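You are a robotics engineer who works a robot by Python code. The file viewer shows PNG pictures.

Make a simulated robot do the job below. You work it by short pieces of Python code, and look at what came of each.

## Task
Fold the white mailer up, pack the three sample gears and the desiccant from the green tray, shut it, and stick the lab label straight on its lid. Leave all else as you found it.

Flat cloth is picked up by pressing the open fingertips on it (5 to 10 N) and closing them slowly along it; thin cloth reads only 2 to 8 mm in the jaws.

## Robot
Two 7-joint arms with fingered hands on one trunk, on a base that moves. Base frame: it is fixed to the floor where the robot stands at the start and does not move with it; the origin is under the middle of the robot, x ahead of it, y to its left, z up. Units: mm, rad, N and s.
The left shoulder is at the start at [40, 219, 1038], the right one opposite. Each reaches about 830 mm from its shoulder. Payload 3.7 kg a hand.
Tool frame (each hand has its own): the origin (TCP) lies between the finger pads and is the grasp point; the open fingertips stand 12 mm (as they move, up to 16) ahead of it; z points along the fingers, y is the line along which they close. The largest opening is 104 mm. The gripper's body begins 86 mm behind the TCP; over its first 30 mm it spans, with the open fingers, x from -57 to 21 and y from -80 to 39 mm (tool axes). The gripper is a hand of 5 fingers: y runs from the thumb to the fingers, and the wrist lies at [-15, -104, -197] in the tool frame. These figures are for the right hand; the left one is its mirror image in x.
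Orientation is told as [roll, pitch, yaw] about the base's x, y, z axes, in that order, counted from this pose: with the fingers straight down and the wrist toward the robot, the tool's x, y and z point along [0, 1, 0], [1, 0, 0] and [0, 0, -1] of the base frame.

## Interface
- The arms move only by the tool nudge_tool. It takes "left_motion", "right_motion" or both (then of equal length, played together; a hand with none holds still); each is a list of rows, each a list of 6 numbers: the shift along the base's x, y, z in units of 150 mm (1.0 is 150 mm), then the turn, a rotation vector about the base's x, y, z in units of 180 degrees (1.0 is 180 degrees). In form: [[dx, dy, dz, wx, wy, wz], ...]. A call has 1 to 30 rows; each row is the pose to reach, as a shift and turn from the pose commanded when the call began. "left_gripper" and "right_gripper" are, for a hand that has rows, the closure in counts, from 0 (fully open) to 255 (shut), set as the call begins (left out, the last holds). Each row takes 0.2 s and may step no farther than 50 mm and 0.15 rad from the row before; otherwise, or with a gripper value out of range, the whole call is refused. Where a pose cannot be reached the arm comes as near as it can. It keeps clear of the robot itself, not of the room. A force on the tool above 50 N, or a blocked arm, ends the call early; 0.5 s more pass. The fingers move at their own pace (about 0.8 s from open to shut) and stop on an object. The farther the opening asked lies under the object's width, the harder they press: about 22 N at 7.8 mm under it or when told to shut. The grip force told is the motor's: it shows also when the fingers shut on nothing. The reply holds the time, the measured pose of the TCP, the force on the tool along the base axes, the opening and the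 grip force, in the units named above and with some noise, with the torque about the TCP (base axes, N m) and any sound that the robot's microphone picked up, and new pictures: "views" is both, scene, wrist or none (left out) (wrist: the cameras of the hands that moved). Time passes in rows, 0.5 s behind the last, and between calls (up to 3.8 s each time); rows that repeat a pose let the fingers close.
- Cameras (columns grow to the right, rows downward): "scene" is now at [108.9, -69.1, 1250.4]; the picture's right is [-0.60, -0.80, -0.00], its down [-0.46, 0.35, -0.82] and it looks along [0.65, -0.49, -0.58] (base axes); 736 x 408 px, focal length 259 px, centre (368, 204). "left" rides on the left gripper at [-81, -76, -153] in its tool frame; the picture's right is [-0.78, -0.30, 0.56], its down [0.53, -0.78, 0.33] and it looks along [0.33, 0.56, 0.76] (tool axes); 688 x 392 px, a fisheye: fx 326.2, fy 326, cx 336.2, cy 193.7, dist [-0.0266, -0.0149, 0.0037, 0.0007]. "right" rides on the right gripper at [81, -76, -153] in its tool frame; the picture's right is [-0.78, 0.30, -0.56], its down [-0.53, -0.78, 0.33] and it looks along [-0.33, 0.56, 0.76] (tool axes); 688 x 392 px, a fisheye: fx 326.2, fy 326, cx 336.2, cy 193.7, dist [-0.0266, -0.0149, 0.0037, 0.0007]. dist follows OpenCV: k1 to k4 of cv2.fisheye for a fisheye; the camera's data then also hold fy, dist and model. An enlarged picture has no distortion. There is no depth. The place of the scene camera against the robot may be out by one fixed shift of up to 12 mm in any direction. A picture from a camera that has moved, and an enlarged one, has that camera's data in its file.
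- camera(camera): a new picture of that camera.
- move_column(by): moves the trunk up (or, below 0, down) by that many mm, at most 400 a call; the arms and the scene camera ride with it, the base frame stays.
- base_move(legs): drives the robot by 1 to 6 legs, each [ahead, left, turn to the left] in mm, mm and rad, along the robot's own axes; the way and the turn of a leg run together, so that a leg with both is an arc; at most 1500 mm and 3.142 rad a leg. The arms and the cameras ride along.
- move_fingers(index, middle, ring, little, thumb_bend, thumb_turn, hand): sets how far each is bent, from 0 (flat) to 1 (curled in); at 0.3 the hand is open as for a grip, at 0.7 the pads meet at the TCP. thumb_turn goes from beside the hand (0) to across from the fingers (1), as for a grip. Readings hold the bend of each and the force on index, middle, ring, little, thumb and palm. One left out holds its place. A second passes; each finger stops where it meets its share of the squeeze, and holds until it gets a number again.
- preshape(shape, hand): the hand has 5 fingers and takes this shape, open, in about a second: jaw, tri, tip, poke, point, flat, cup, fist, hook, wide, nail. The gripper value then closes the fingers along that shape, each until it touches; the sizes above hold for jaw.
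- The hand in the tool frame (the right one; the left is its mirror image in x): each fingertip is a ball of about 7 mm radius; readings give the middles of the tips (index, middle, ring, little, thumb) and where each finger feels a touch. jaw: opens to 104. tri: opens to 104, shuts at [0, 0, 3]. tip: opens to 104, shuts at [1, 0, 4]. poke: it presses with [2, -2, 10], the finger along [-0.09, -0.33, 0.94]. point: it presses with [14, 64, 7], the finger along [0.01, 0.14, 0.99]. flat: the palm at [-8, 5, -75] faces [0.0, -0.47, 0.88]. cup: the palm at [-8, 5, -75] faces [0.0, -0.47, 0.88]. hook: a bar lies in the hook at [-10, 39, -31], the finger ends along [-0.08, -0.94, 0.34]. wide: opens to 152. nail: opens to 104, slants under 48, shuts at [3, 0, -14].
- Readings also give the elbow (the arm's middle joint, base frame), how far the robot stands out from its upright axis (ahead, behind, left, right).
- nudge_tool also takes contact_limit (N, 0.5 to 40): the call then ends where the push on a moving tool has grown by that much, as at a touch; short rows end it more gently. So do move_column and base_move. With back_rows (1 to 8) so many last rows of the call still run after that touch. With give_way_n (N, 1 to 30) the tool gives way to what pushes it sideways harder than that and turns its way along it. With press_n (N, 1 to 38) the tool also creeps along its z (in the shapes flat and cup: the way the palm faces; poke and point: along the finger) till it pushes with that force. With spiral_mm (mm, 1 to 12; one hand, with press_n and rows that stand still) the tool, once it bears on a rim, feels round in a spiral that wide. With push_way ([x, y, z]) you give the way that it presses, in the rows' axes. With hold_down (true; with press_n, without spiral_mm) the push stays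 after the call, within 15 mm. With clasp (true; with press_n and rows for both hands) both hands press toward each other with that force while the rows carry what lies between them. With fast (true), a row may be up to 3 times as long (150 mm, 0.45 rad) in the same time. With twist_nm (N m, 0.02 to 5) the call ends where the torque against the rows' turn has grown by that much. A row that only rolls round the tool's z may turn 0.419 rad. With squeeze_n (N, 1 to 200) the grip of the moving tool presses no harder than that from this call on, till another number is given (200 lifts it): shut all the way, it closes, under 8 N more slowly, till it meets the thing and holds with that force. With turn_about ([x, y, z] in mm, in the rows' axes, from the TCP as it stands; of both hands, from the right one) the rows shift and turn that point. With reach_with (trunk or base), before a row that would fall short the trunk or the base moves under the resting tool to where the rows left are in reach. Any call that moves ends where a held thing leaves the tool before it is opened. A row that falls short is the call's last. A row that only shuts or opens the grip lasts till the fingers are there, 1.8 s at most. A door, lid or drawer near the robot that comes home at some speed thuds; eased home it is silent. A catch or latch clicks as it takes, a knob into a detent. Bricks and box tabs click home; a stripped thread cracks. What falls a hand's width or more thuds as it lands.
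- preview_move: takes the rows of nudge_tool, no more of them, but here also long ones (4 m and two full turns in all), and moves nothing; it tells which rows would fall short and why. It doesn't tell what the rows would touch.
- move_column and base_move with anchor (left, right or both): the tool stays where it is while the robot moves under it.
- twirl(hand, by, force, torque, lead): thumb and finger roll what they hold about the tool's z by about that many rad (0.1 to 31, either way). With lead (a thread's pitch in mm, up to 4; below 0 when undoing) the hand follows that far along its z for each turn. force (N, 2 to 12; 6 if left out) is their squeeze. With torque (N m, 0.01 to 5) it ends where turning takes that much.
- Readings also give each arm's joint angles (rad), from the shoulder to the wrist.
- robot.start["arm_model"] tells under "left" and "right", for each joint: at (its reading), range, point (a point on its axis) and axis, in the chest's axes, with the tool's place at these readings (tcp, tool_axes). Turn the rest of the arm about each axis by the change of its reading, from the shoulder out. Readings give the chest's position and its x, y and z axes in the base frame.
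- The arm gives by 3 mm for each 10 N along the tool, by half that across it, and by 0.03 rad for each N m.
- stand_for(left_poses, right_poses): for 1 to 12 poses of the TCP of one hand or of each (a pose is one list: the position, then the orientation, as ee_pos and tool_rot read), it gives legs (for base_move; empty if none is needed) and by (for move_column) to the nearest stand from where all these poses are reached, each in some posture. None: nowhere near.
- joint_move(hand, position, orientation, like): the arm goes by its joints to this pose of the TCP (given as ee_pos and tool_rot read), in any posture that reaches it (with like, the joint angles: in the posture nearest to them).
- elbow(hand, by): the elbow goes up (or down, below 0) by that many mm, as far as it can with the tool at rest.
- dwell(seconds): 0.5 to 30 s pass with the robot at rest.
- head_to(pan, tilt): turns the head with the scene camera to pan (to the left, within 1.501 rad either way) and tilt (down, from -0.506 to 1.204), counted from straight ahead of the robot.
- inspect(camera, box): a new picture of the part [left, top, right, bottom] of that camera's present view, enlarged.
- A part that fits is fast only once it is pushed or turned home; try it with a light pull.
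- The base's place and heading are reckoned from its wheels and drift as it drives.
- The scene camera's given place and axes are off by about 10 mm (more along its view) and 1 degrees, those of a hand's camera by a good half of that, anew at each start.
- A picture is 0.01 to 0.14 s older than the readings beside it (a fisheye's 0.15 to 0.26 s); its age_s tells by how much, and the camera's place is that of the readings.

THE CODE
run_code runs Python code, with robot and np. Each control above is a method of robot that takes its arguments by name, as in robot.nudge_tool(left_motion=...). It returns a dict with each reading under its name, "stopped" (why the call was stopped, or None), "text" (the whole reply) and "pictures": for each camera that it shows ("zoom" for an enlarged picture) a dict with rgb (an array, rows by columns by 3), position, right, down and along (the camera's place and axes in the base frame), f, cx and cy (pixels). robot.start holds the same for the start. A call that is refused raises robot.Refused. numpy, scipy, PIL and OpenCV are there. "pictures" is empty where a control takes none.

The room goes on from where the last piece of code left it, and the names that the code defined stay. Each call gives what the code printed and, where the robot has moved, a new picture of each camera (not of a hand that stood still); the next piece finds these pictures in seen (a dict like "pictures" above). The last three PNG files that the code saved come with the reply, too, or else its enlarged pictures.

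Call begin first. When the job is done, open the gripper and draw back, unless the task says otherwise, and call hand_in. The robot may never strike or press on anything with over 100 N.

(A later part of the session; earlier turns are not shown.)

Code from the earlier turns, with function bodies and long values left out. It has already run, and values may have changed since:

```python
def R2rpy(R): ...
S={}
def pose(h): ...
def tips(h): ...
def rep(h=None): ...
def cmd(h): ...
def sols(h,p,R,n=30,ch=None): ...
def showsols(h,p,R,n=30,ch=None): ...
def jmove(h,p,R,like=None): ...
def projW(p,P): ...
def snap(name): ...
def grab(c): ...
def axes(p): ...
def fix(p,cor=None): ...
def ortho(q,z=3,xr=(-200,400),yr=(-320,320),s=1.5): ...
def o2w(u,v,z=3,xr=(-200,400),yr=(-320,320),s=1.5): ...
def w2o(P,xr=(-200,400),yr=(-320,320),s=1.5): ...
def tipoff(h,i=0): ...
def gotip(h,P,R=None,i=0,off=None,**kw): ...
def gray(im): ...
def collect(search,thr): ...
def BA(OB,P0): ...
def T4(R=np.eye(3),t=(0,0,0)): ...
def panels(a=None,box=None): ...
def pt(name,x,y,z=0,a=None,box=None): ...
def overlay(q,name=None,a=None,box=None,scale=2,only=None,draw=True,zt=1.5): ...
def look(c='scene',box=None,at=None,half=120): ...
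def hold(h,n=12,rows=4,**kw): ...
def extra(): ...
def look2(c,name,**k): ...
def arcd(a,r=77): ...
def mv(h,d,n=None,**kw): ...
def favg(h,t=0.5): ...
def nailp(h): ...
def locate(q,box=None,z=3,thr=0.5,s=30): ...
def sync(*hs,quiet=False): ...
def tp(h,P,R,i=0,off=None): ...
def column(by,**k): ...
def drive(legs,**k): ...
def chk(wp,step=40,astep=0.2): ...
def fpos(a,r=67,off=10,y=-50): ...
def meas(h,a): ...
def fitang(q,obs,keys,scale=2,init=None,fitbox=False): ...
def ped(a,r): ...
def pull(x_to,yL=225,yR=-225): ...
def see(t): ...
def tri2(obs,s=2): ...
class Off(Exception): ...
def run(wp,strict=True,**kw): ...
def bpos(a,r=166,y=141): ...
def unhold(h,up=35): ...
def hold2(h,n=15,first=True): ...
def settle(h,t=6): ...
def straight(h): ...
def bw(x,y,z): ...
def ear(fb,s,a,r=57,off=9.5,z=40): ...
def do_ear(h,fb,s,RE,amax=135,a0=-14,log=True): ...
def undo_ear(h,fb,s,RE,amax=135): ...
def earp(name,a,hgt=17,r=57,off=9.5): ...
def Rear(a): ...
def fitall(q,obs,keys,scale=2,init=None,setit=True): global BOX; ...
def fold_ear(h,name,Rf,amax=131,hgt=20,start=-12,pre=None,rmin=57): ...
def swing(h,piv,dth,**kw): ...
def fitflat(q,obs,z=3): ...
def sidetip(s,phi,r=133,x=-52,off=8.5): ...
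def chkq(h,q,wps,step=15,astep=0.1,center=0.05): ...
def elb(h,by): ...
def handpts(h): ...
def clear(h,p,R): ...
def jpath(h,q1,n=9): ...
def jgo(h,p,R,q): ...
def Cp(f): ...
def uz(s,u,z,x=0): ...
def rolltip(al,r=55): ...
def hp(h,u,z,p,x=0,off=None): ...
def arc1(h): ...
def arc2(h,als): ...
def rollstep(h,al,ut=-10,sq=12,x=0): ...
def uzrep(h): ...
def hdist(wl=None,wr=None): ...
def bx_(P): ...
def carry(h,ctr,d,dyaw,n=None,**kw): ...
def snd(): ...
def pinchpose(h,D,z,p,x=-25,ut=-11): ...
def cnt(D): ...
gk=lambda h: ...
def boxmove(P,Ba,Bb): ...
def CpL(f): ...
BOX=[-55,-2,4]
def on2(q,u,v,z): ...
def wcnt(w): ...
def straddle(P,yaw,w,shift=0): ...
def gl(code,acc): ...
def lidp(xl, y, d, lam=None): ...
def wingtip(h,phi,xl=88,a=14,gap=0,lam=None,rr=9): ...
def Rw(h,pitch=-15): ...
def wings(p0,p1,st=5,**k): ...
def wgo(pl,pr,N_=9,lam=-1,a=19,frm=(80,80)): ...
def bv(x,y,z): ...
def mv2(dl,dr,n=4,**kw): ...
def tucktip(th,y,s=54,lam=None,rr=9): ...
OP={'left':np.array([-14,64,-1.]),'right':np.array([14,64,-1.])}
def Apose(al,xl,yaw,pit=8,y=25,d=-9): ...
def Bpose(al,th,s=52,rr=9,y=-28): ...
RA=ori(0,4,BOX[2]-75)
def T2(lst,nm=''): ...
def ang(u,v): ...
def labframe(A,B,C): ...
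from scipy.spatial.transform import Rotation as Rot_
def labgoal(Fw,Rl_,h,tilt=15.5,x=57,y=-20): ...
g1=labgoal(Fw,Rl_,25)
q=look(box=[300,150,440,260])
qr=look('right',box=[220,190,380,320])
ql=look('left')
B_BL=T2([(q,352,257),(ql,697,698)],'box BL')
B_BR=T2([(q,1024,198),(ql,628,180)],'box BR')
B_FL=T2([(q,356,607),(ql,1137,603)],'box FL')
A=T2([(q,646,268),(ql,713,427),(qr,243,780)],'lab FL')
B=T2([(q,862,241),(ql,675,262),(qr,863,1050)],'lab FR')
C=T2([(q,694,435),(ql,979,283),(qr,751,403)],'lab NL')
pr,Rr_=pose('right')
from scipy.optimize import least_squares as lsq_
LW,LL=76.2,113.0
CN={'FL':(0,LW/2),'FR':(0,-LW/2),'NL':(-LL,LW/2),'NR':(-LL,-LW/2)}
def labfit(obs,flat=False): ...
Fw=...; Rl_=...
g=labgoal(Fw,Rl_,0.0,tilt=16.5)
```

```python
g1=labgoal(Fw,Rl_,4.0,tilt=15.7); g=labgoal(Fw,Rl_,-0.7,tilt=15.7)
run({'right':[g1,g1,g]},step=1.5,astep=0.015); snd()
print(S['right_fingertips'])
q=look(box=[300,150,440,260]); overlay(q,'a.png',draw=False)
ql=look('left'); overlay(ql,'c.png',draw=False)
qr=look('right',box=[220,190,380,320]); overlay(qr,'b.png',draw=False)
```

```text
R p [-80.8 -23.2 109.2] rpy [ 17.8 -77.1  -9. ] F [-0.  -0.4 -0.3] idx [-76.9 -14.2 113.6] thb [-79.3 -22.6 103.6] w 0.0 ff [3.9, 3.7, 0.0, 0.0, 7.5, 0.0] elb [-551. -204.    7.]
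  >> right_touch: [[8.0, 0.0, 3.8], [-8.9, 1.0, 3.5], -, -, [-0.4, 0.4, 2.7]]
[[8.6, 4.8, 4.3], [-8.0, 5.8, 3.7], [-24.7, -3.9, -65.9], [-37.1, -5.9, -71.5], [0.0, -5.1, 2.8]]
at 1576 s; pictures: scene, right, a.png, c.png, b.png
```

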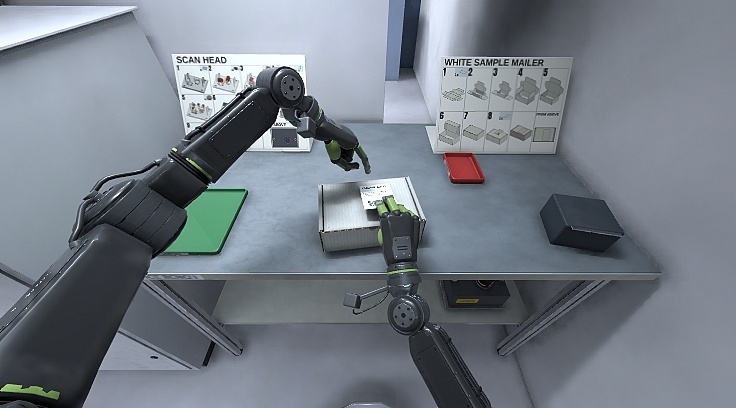

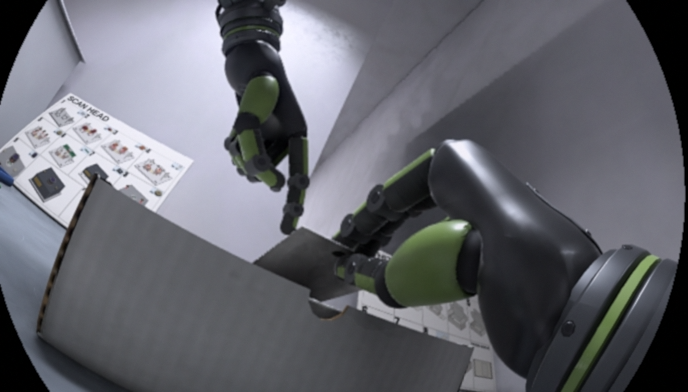

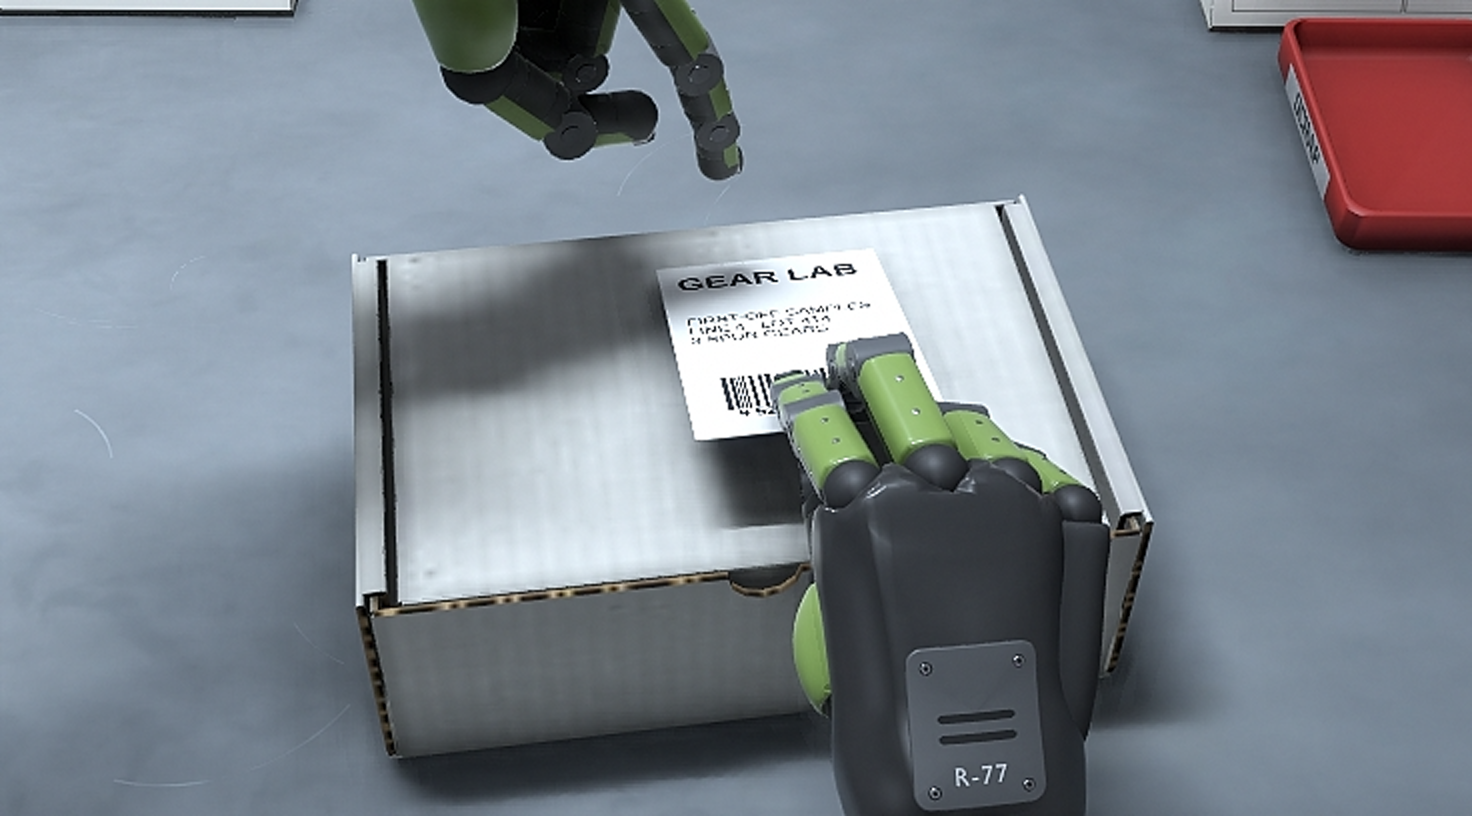

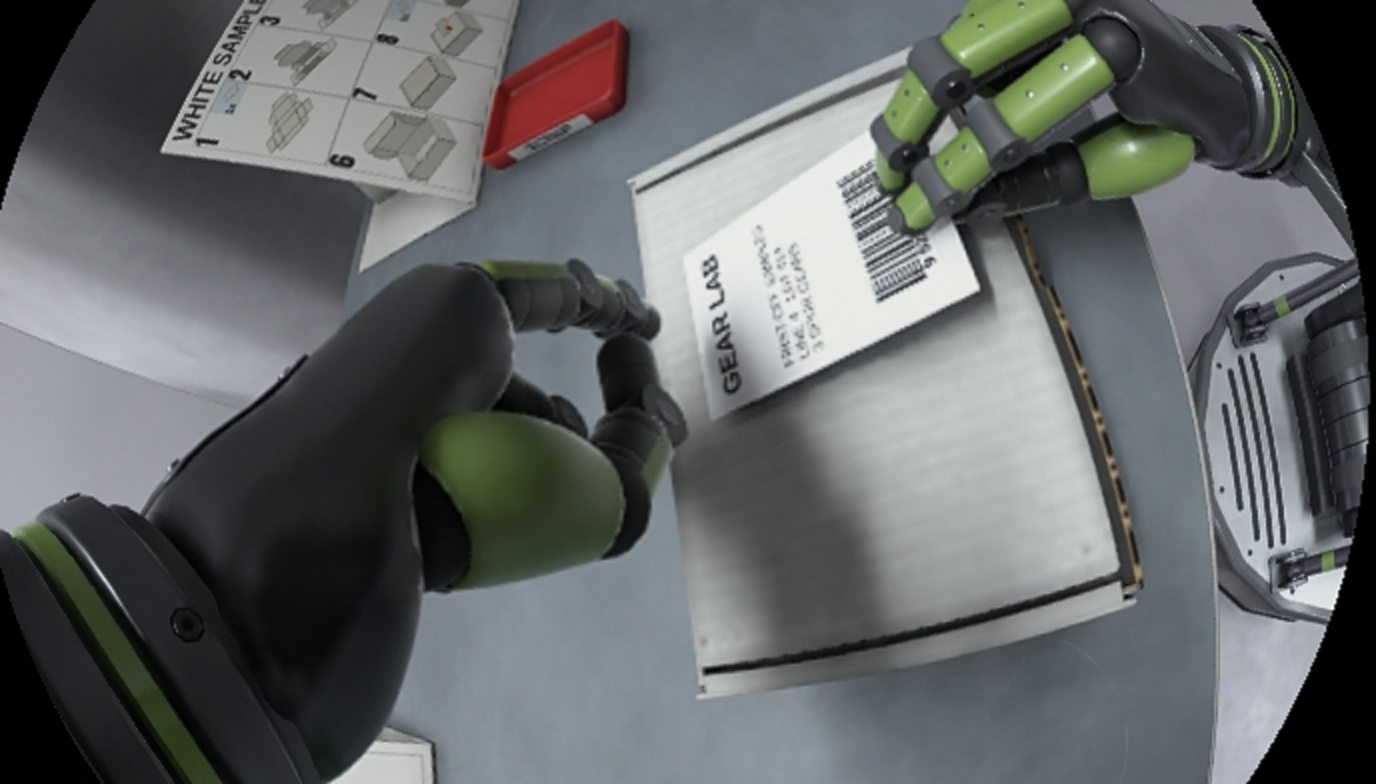

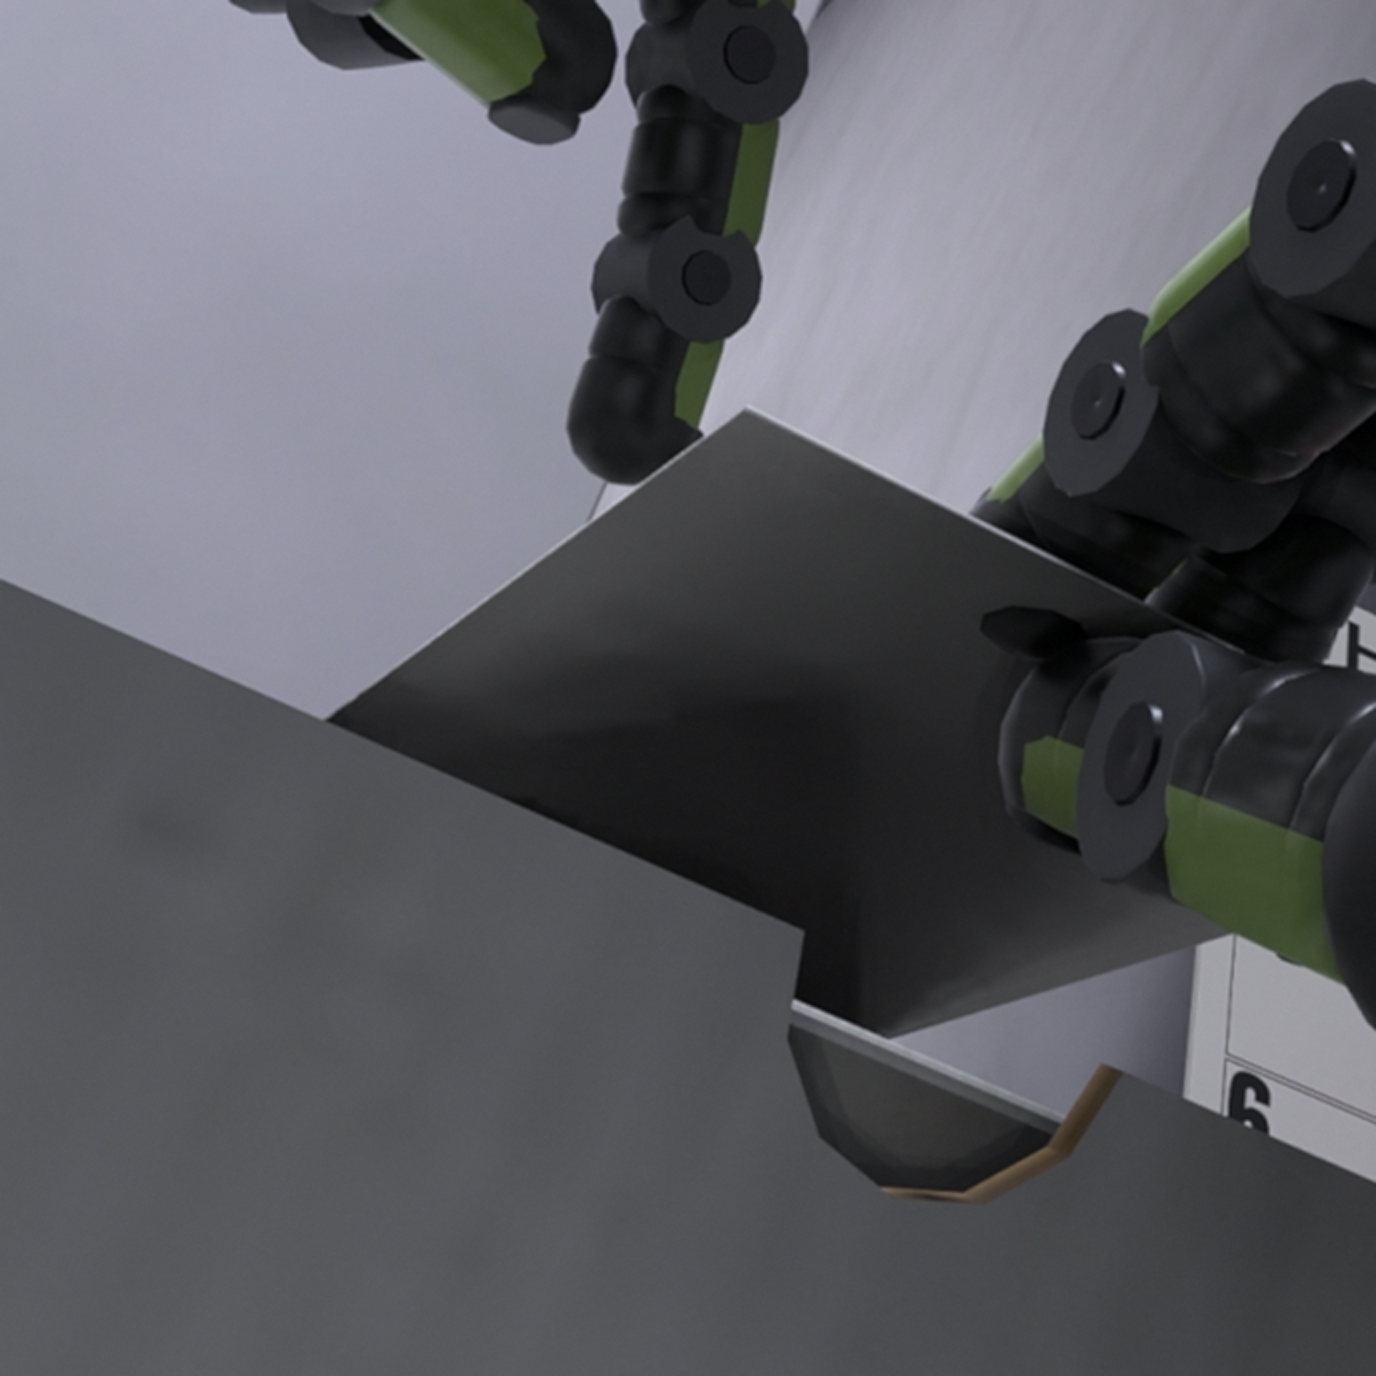

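```python
Fw,Rl_=labfit([(q,'FL',656,269),(ql,'FL',711,420),(q,'FR',873,249),(ql,'FR',684,257),(q,'NL',694,441),(ql,'NL',980,290),(qr,'NL',747,407)])
B_BL=T2([(q,352,255),(ql,697,698)],'box BL'); B_BR=T2([(q,1023,196),(ql,628,180)],'box BR'); B_FL=T2([(q,356,606),(ql,1137,603)],'box FL')
print('box side',ang(B_BL,B_FL),'back',ang(B_BL,B_BR)-90)
# same-view comparison in the plane of the lid
for qq,a_,b_,c_,d_ in [(q,(656,269),(873,249),(388,260),(996,205)),(ql,(711,420),(684,257),(703,667),(636,193))]:
    print(ang(on2(qq,*a_,80),on2(qq,*b_,80))-90, ang(on2(qq,*c_,80),on2(qq,*d_,80))-90)
```

```text
far centre [ 55.2 -21.1  81.7] yaw,tilt,roll [-0.1  15.14 -0.08] res 0.53
box BL [ 80.6 120.3  77.5] [0.1 0.1]
box BR [  79.3 -119.2   79.7] [0.6 0.6]
box FL [-77.9 119.7  80.2] [0.1 0.1]
box side 0.2322342324291275 back -0.32269448240506904
0.29815955036460196 0.3069072711507772
-0.006370691115620275 0.3263764425544764
at 1576 s; pictures: none, as the robot has not moved
```

```python
OP['left']=tipoff('left'); print(OP['left'])
run({'left':[tp('left',bw(48.5,-21,104),RA,off=OP['left'])]},step=10,quiet=True); sync(); print(bx_(tips('left')[0]))
run({'left':[tp('left',bw(48.5,-21,83),RA,off=OP['left'])]},step=1.2,contact_limit=2.5); snd()
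mv('left',(0,0,-2.0),n=2); print(bx_(tips('left')[0]),S['right_finger forces'])
q=look(box=[300,150,440,260]); overlay(q,'a.png',draw=False)
ql=look('left'); overlay(ql,'c.png',draw=False)
```

```text
[-14.3  63.3   0.2]
[ 49.851 -21.347 101.851]
L p [ 3.1 54.3 94.1] rpy [  0.    3.8 -67.7] F [-0.  -0.2  0.6] idx [14.1 -9.5 91.7] thb [ -0.1  18.2 118.4] w 96.1 ff [1.0, 0.1, 0.1, 0.0, 0.0, 0.1] elb [-257.  305.  243.]
STOPPED stopped in row 14 (left hand): the force on the tool changed by as much as was asked; the commanded pose now lies on the row's line, as far along as the tool got
  >> left_touch: [[-18.3, 66.7, 5.8], -, -, -, -]
  >> right_touch: [[8.2, 0.2, 3.7], [-8.6, 1.3, 3.0], -, -, [0.3, 0.1, 1.9]]
L p [ 2.8 54.5 94.1] rpy [ -0.1   3.7 -67.8] F [-0.1  1.2  4. ] idx [13.6 -9.9 90.1] thb [ -0.4  18.5 118.5] w 0.0 ff [3.6, 0.0, 0.0, 0.1, 0.1, 0.0] elb [-259.  305.  238.]
  >> left_touch: [[-18.1, 67.2, 4.2], -, -, -, -]
  >> right_touch: [[8.9, 0.2, 4.7], [-8.7, 1.0, 3.2], -, -, [0.0, 0.0, 2.8]]
[ 49.391 -20.702  90.134] [3.6, 3.6, 0.0, 0.0, 7.5, 0.0]
at 1583 s; pictures: scene, left, a.png, c.png
```

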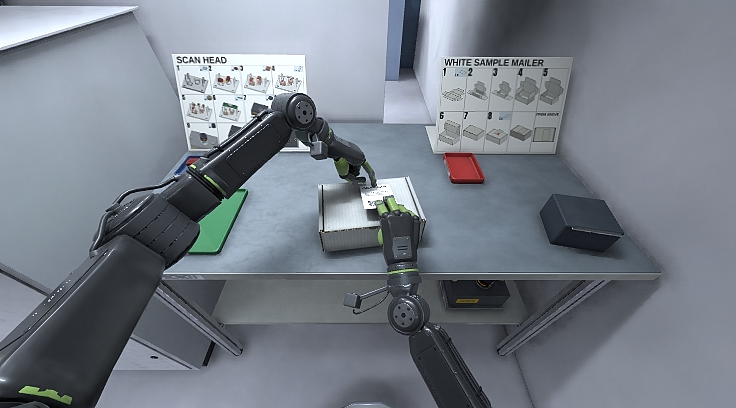

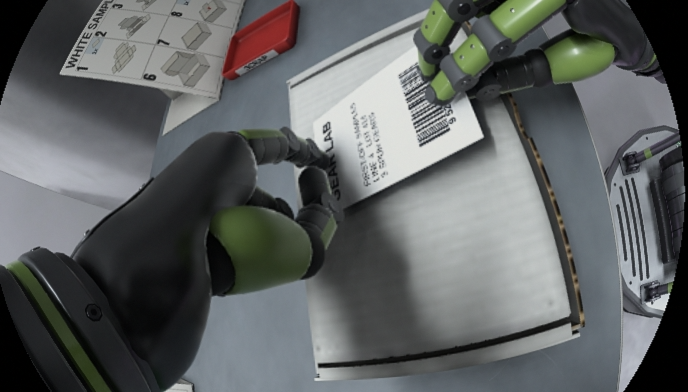

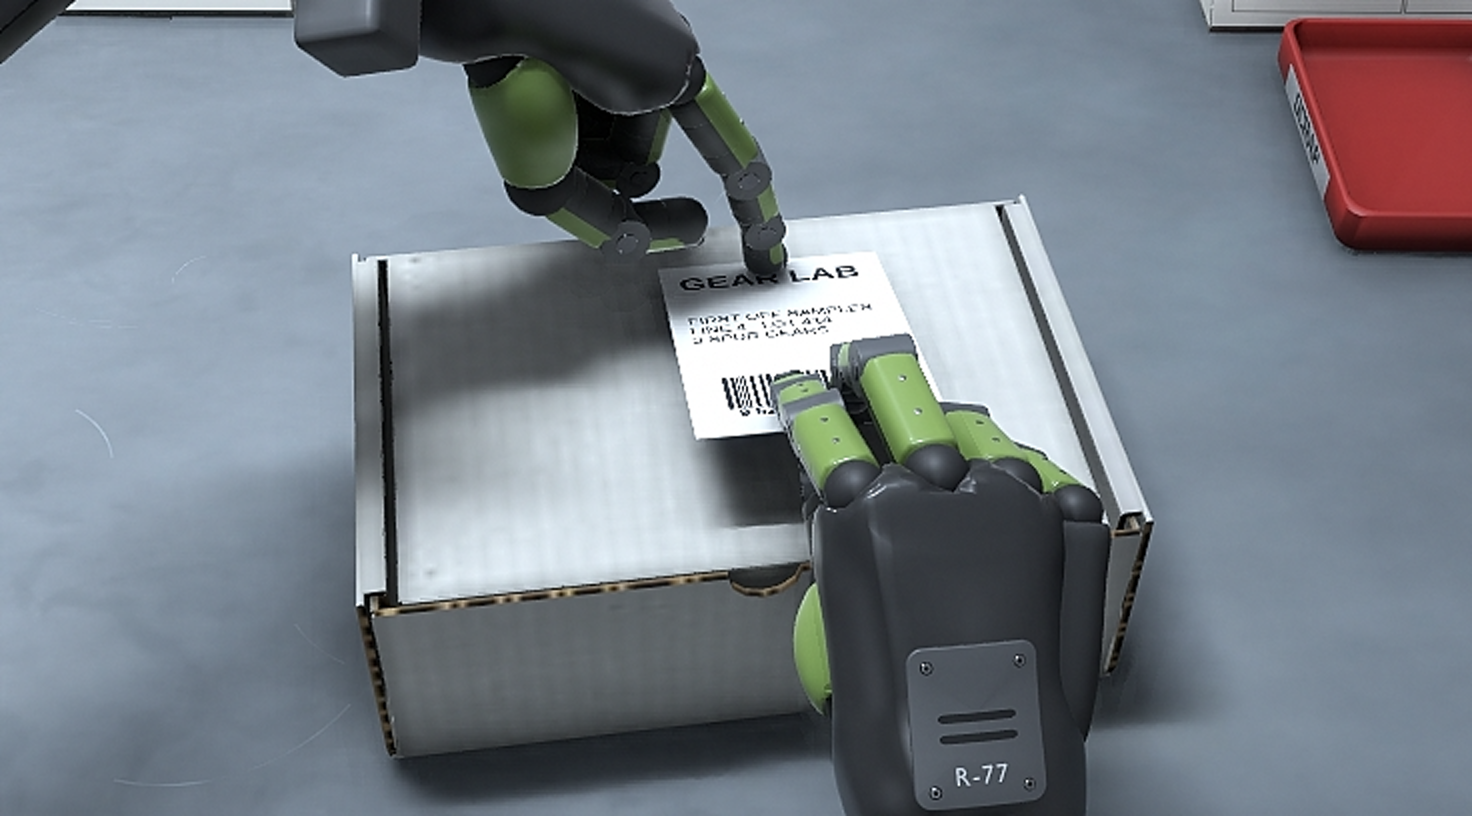

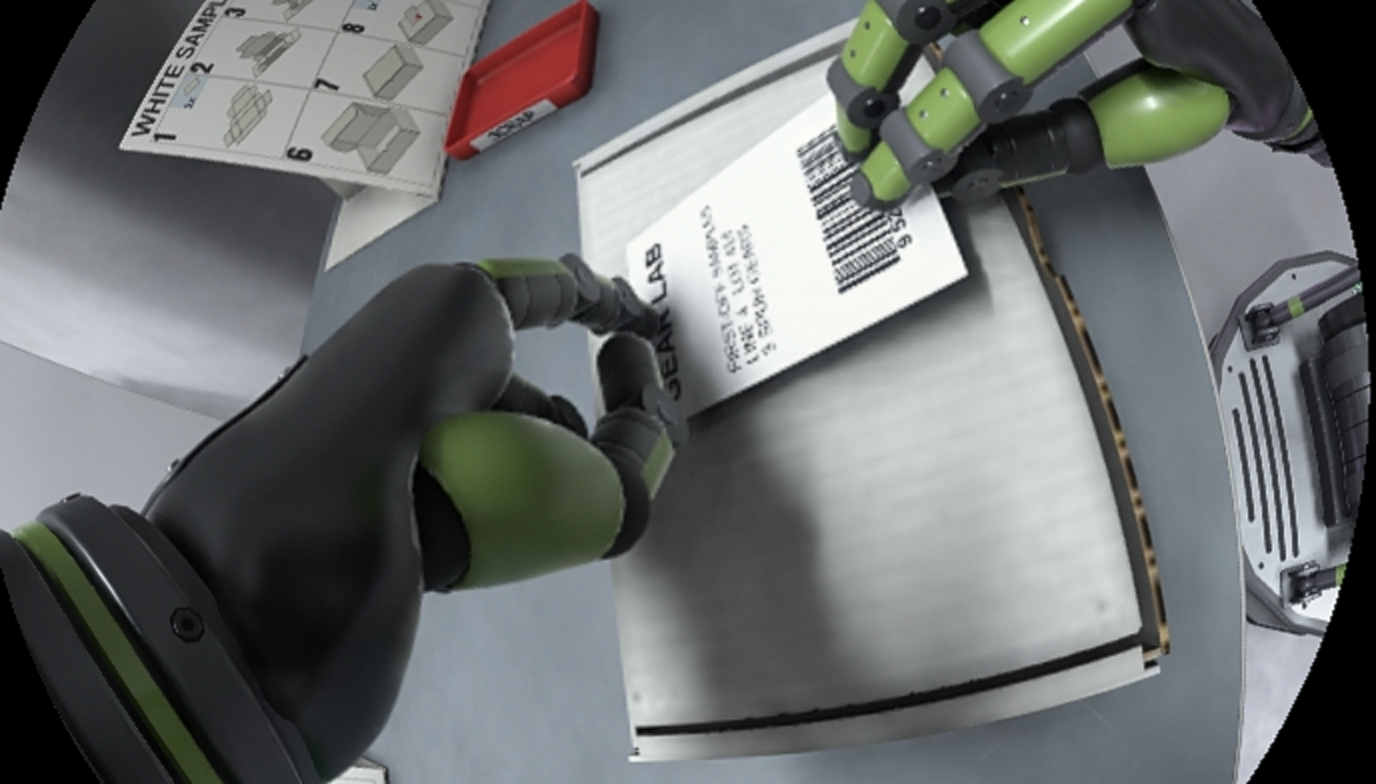

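```python
pr,Rr_=cmd('right')
run({'right':[(pr+np.array([0,0,0.5*(i+1)]),Rr_) for i in range(4)]+[(pr+np.array([0,0,2.]),Rr_)]*6},rg=wcnt(7)); snd()
print(S['right_fingertips'],S['left_finger forces'])
mv('right',bv(-7,0,-1),n=5); print(S['left_finger forces'])
q=look(box=[300,150,440,260]); overlay(q,'a.png',draw=False)
ql=look('left'); overlay(ql,'c.png',draw=False)
qr=look('right',box=[220,190,380,320]); overlay(qr,'b.png',draw=False)
```

```text
R p [-80.  -24.6 111.2] rpy [ 17.8 -77.2  -8.9] F [-0.3 -0.1 -0.5] idx [-75.6 -15.3 121.1] thb [-79.8 -23.2 100.1] w 6.5 ff [0.1, 0.0, 0.1, 0.0, 0.3, 0.1] elb [-546. -203.    9.]
  >> left_touch: [[-18.2, 67.6, 5.4], -, -, -, -]
  >> right_touch: [-, -, -, -, [-0.3, -2.4, 3.3]]
[[9.2, 10.3, 3.6], [-7.8, 9.8, 3.1], [-24.7, -3.9, -65.9], [-37.1, -5.9, -71.5], [0.6, -10.8, 2.8]] [3.3, 0.0, 0.1, 0.0, 0.1, 0.0]
R p [-88.3 -25.2 110. ] rpy [ 17.6 -77.1  -9. ] F [ 0.2 -0.  -0.4] idx [-83.9 -15.9 119.9] thb [-88.1 -23.8  98.9] w 6.4 ff [0.0, 0.0, 0.1, 0.0, 0.2, 0.1] elb [-555. -202.    8.]
  >> left_touch: [[-18.3, 67.0, 4.7], -, -, -, -]
[3.0, 0.0, 0.0, 0.0, 0.0, 0.0]
at 1587 s; pictures: scene, right, a.png, c.png, b.png
```

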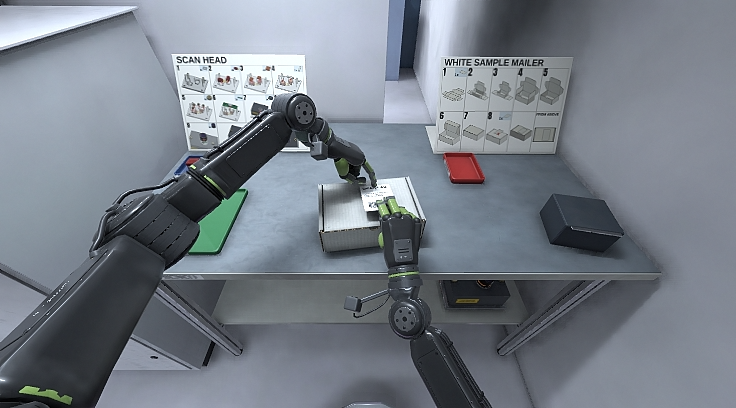

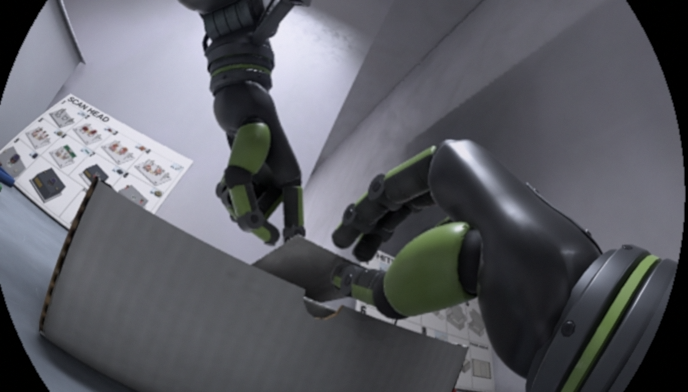

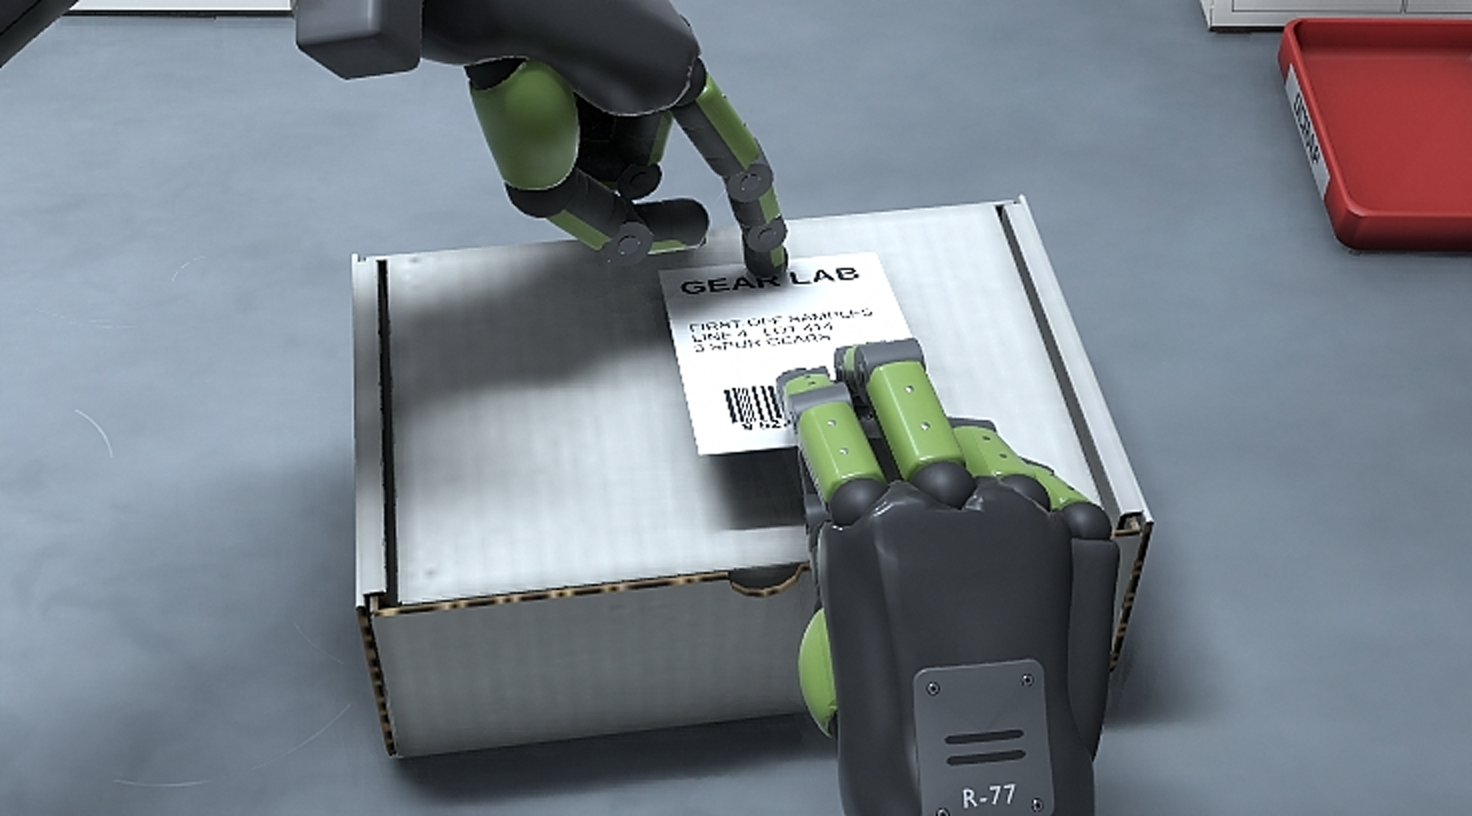

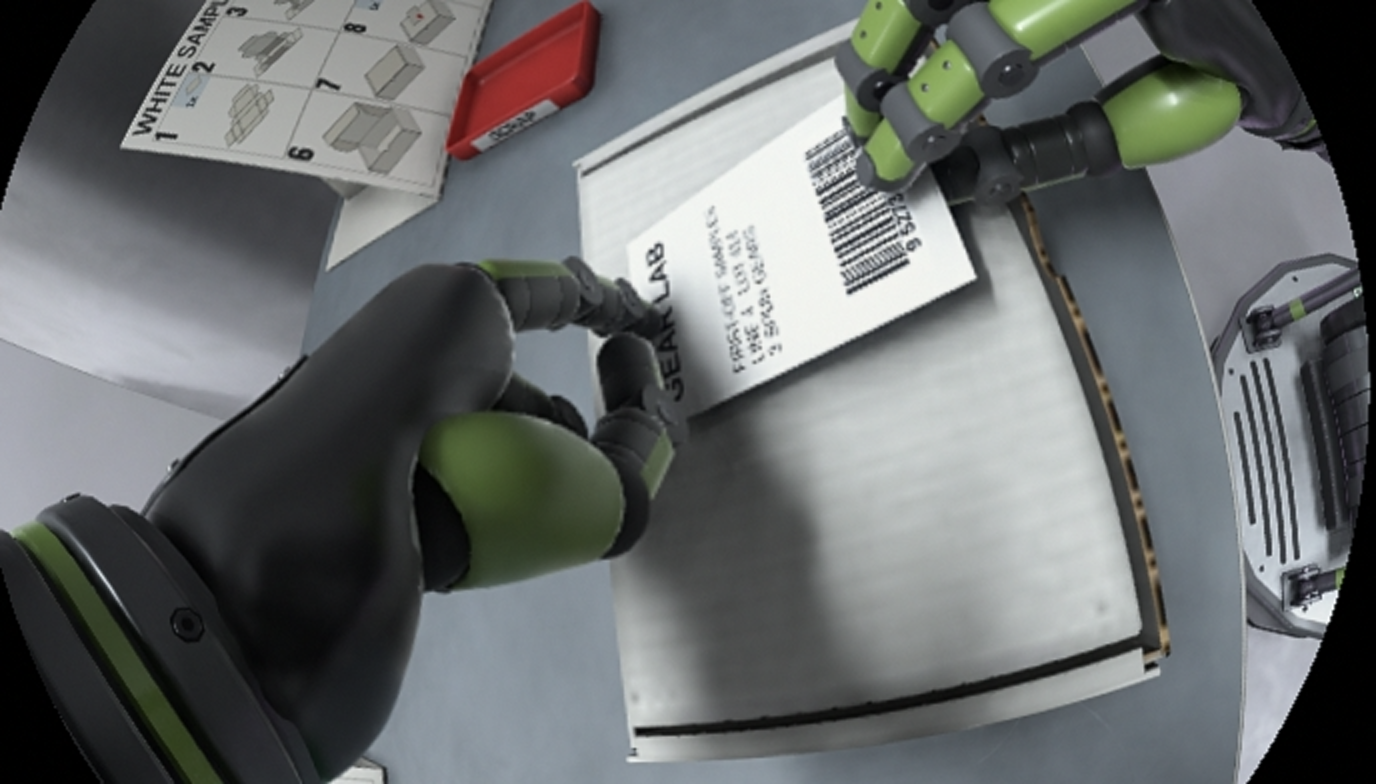

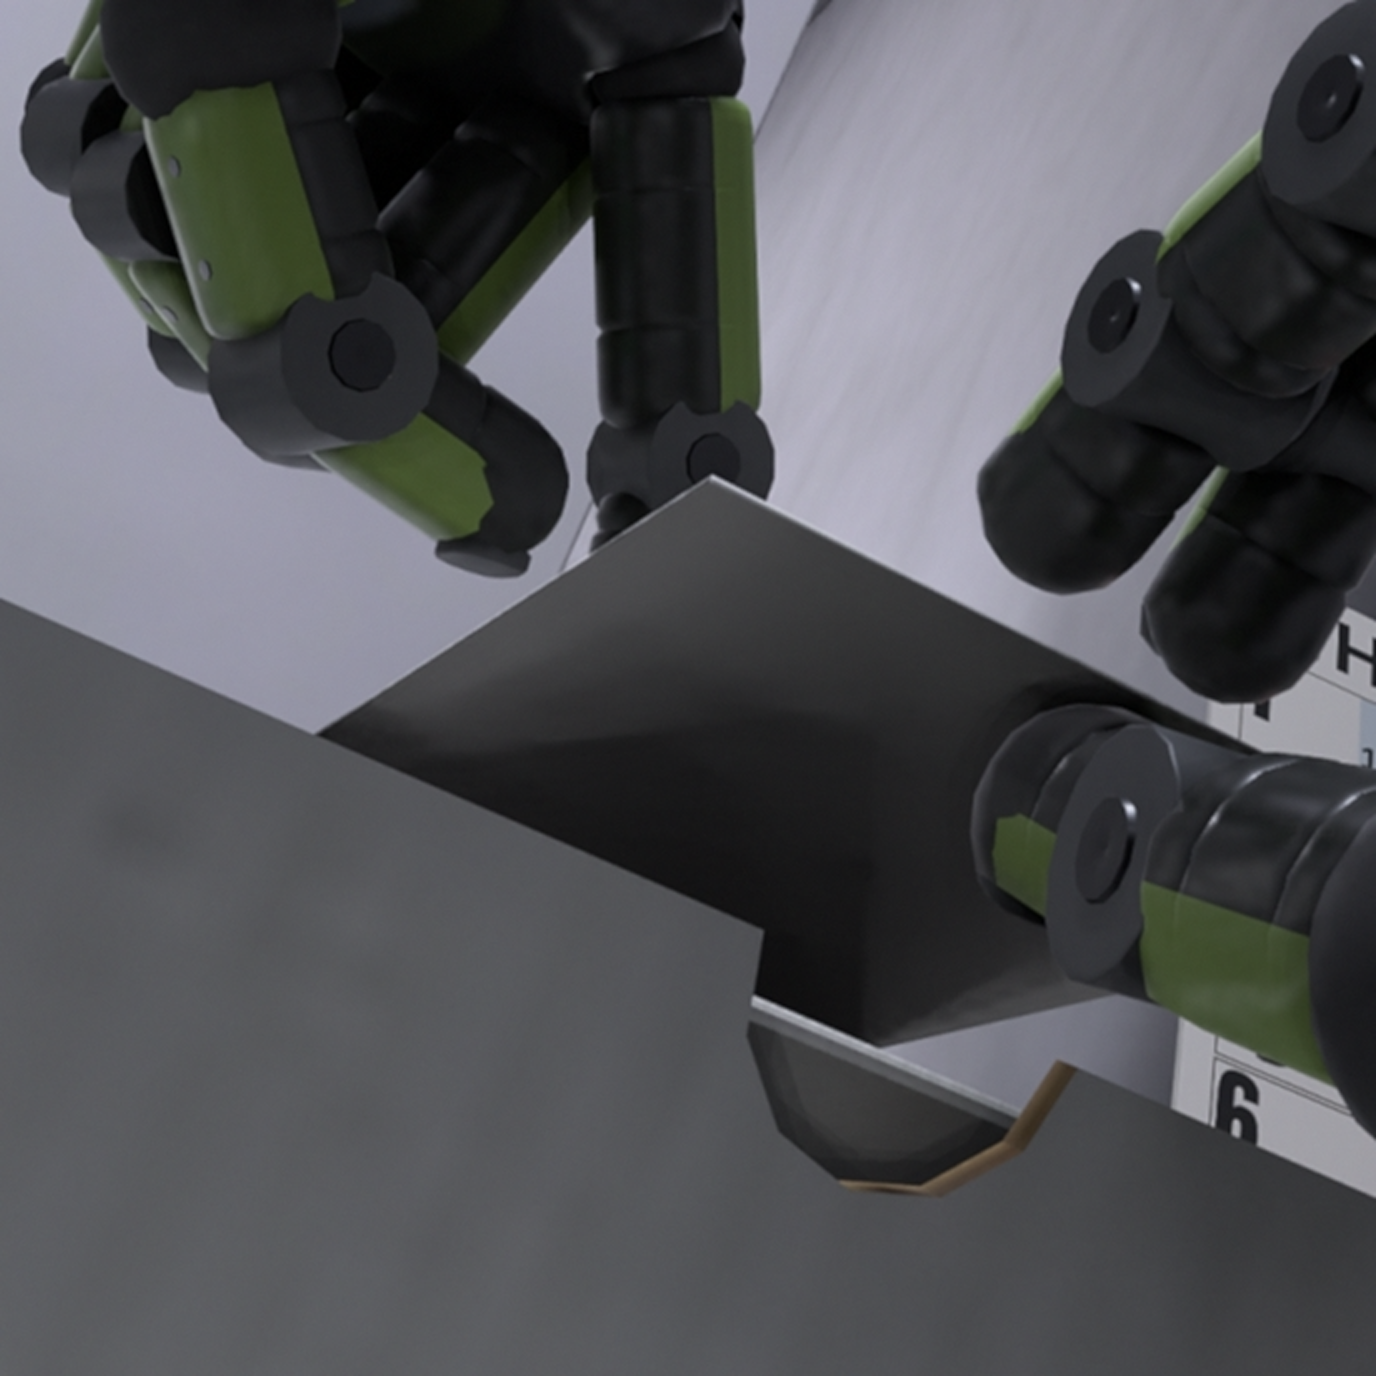

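```python
print(BOX, OP)
print(pose('right'),pose('left'))
print(bx_(pose('right')[0]))
q1=look('scene',box=[300,150,440,260])
```

```text
[-38.09402707350646, 4.228562045353589, 7.475461472357923] {'left': array([-14.3,  63.3,   0.2]), 'right': array([13. , 60. ,  1.5])}
(array([-88.316, -25.183, 110.   ]), array([[-0.142,  0.22 ,  0.965],
       [ 0.988, -0.035,  0.154],
       [ 0.068,  0.975, -0.212]])) (array([ 2.436, 52.245, 93.1  ]), array([[ 0.925,  0.38 , -0.024],
       [ 0.38 , -0.923,  0.059],
       [-0.   , -0.064, -0.998]]))
[-53.622 -22.627 110.   ]
at 1587 s; pictures: 1780_zoom.png
```

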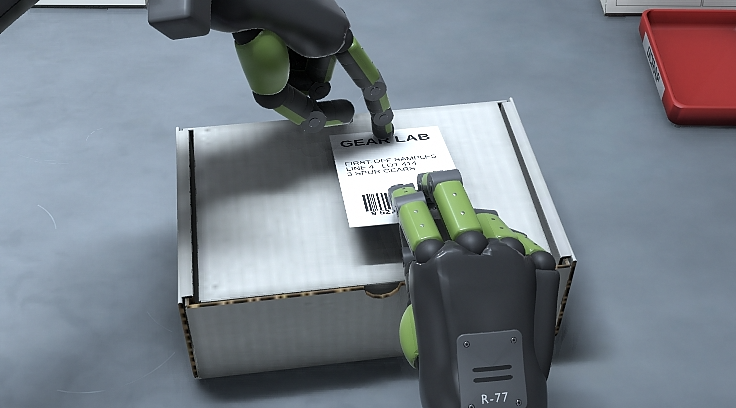

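```python
rep()
print([bx_(t).round(1) for t in tips('right')])
r=mv('right',bv(-5,0,-2),n=5); rep()
print([bx_(t).round(1) for t in tips('right')])
q1=look('scene',box=[300,150,440,260]); q2=look('left'); q3=look('right')
```

```text
L p [ 2.4 52.2 93.1] rpy [  0.    3.7 -67.6] F [ 1.3 -0.9  2.4] idx [ 13.3 -12.1  89.1] thb [ -0.7  16.2 117.5] w 0.0 ff [3.0, 0.0, 0.0, 0.0, 0.0, 0.0] elb [-256.  305.  239.]
R p [-88.3 -25.2 110. ] rpy [ 17.6 -77.1  -9. ] F [ 0.2 -0.  -0.4] idx [-83.9 -15.9 119.9] thb [-88.1 -23.8  98.9] w 6.4 ff [0.0, 0.0, 0.1, 0.0, 0.2, 0.1] elb [-555. -202.    8.]
  >> left_touch: [[-18.3, 67.0, 4.7], -, -, -, -]
[array([-48. , -14. , 119.9]), array([-48.4, -30.9, 118.4]), array([-118.5,  -48.8,  118.5]), array([-124.3,  -61.2,  116.9]), array([-53.2, -21.3,  98.9])]
R p [-92.8 -26.8 109.3] rpy [ 18.  -77.1  -9. ] F [-0.3  0.5 -0.3] idx [-88.5 -17.5 119.2] thb [-92.6 -25.4  98.2] w 6.4 ff [0.1, 0.1, 0.0, 0.0, 0.2, 0.0] elb [-563. -212.    7.]
  >> left_touch: [[-18.5, 67.4, 4.4], -, -, -, -]
L p [ 2.1 52.3 92.7] rpy [ -0.1   3.7 -67.8] F [0.3 1.5 2.9] idx [ 12.9 -12.1  88.7] thb [ -1.   16.3 117.1] w 96.0 ff [3.0, 0.0, 0.0, 0.0, 0.1, 0.0] elb [-256.  305.  239.]
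R p [-92.8 -26.8 109.3] rpy [ 18.  -77.1  -9. ] F [-0.3  0.5 -0.3] idx [-88.5 -17.5 119.2] thb [-92.6 -25.4  98.2] w 6.4 ff [0.1, 0.1, 0.0, 0.0, 0.2, 0.0] elb [-563. -212.    7.]
  >> left_touch: [[-18.5, 67.4, 4.4], -, -, -, -]
[array([-52.8, -15. , 119.2]), array([-53. , -31.9, 117.7]), array([-123. ,  -50.2,  117.8]), array([-128.7,  -62.6,  116.2]), array([-57.9, -22.2,  98.2])]
at 1589 s; pictures: scene, right, left, 1783_zoom.png
```

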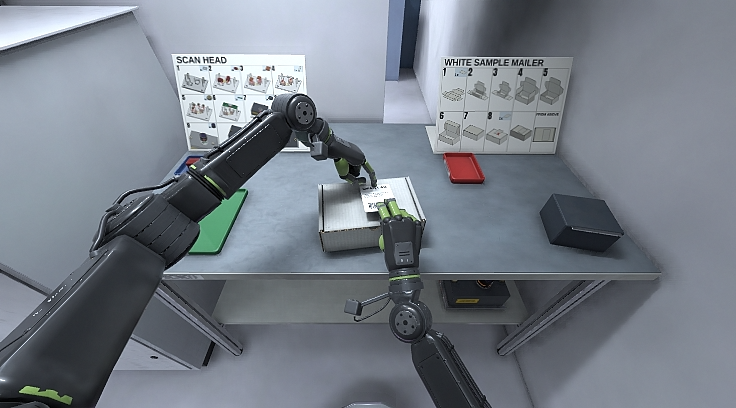

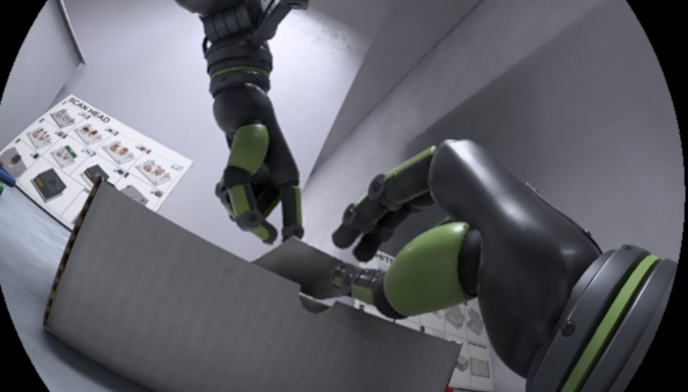

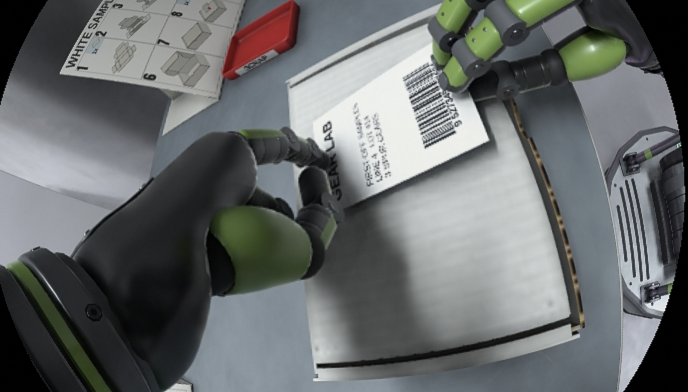

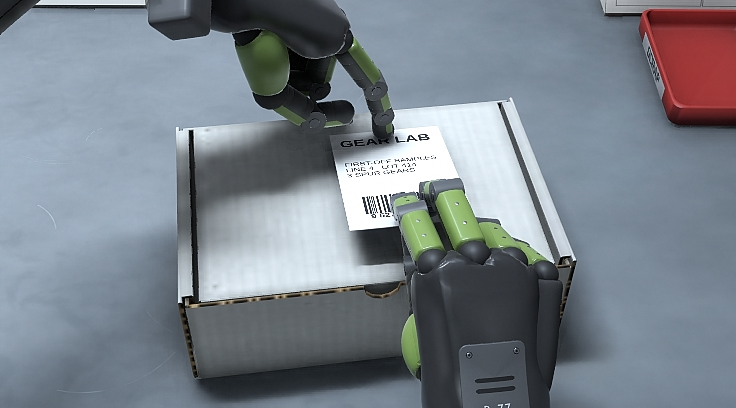

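```python
r=mv('right',bv(-6,0,-1),n=6); rep()
print([bx_(t).round(1) for t in tips('right')])
q1=look('scene',box=[300,150,440,260]); q2=look('left'); q3=look('right')
```

```text
R p [-99.5 -27.2 107.8] rpy [ 18.  -77.2  -9. ] F [-0.4  0.9 -1.5] idx [-95.2 -17.9 117.7] thb [-99.3 -25.8  96.7] w 6.4 ff [0.1, 0.1, 0.0, 0.0, 0.2, 0.1] elb [-569. -209.    6.]
  >> left_touch: [[-16.8, 66.6, 5.9], -, -, -, -]
L p [ 2.3 52.8 92.7] rpy [ -0.1   3.7 -67.8] F [ 1.2 -0.2  1.7] idx [ 12.8 -10.6  89.2] thb [ -0.9  16.8 117.1] w 96.0 ff [2.4, 0.0, 0.0, 0.1, 0.1, 0.0] elb [-259.  304.  242.]
R p [-99.5 -27.2 107.8] rpy [ 18.  -77.2  -9. ] F [-0.4  0.9 -1.5] idx [-95.2 -17.9 117.7] thb [-99.3 -25.8  96.7] w 6.4 ff [0.1, 0.1, 0.0, 0.0, 0.2, 0.1] elb [-569. -209.    6.]
  >> left_touch: [[-16.8, 66.6, 5.9], -, -, -, -]
[array([-59.5, -14.5, 117.7]), array([-59.7, -31.5, 116.2]), array([-129.7,  -49.7,  116.2]), array([-135.4,  -62.2,  114.6]), array([-64.6, -21.8,  96.7])]
at 1590 s; pictures: scene, right, 1789_zoom.png
```

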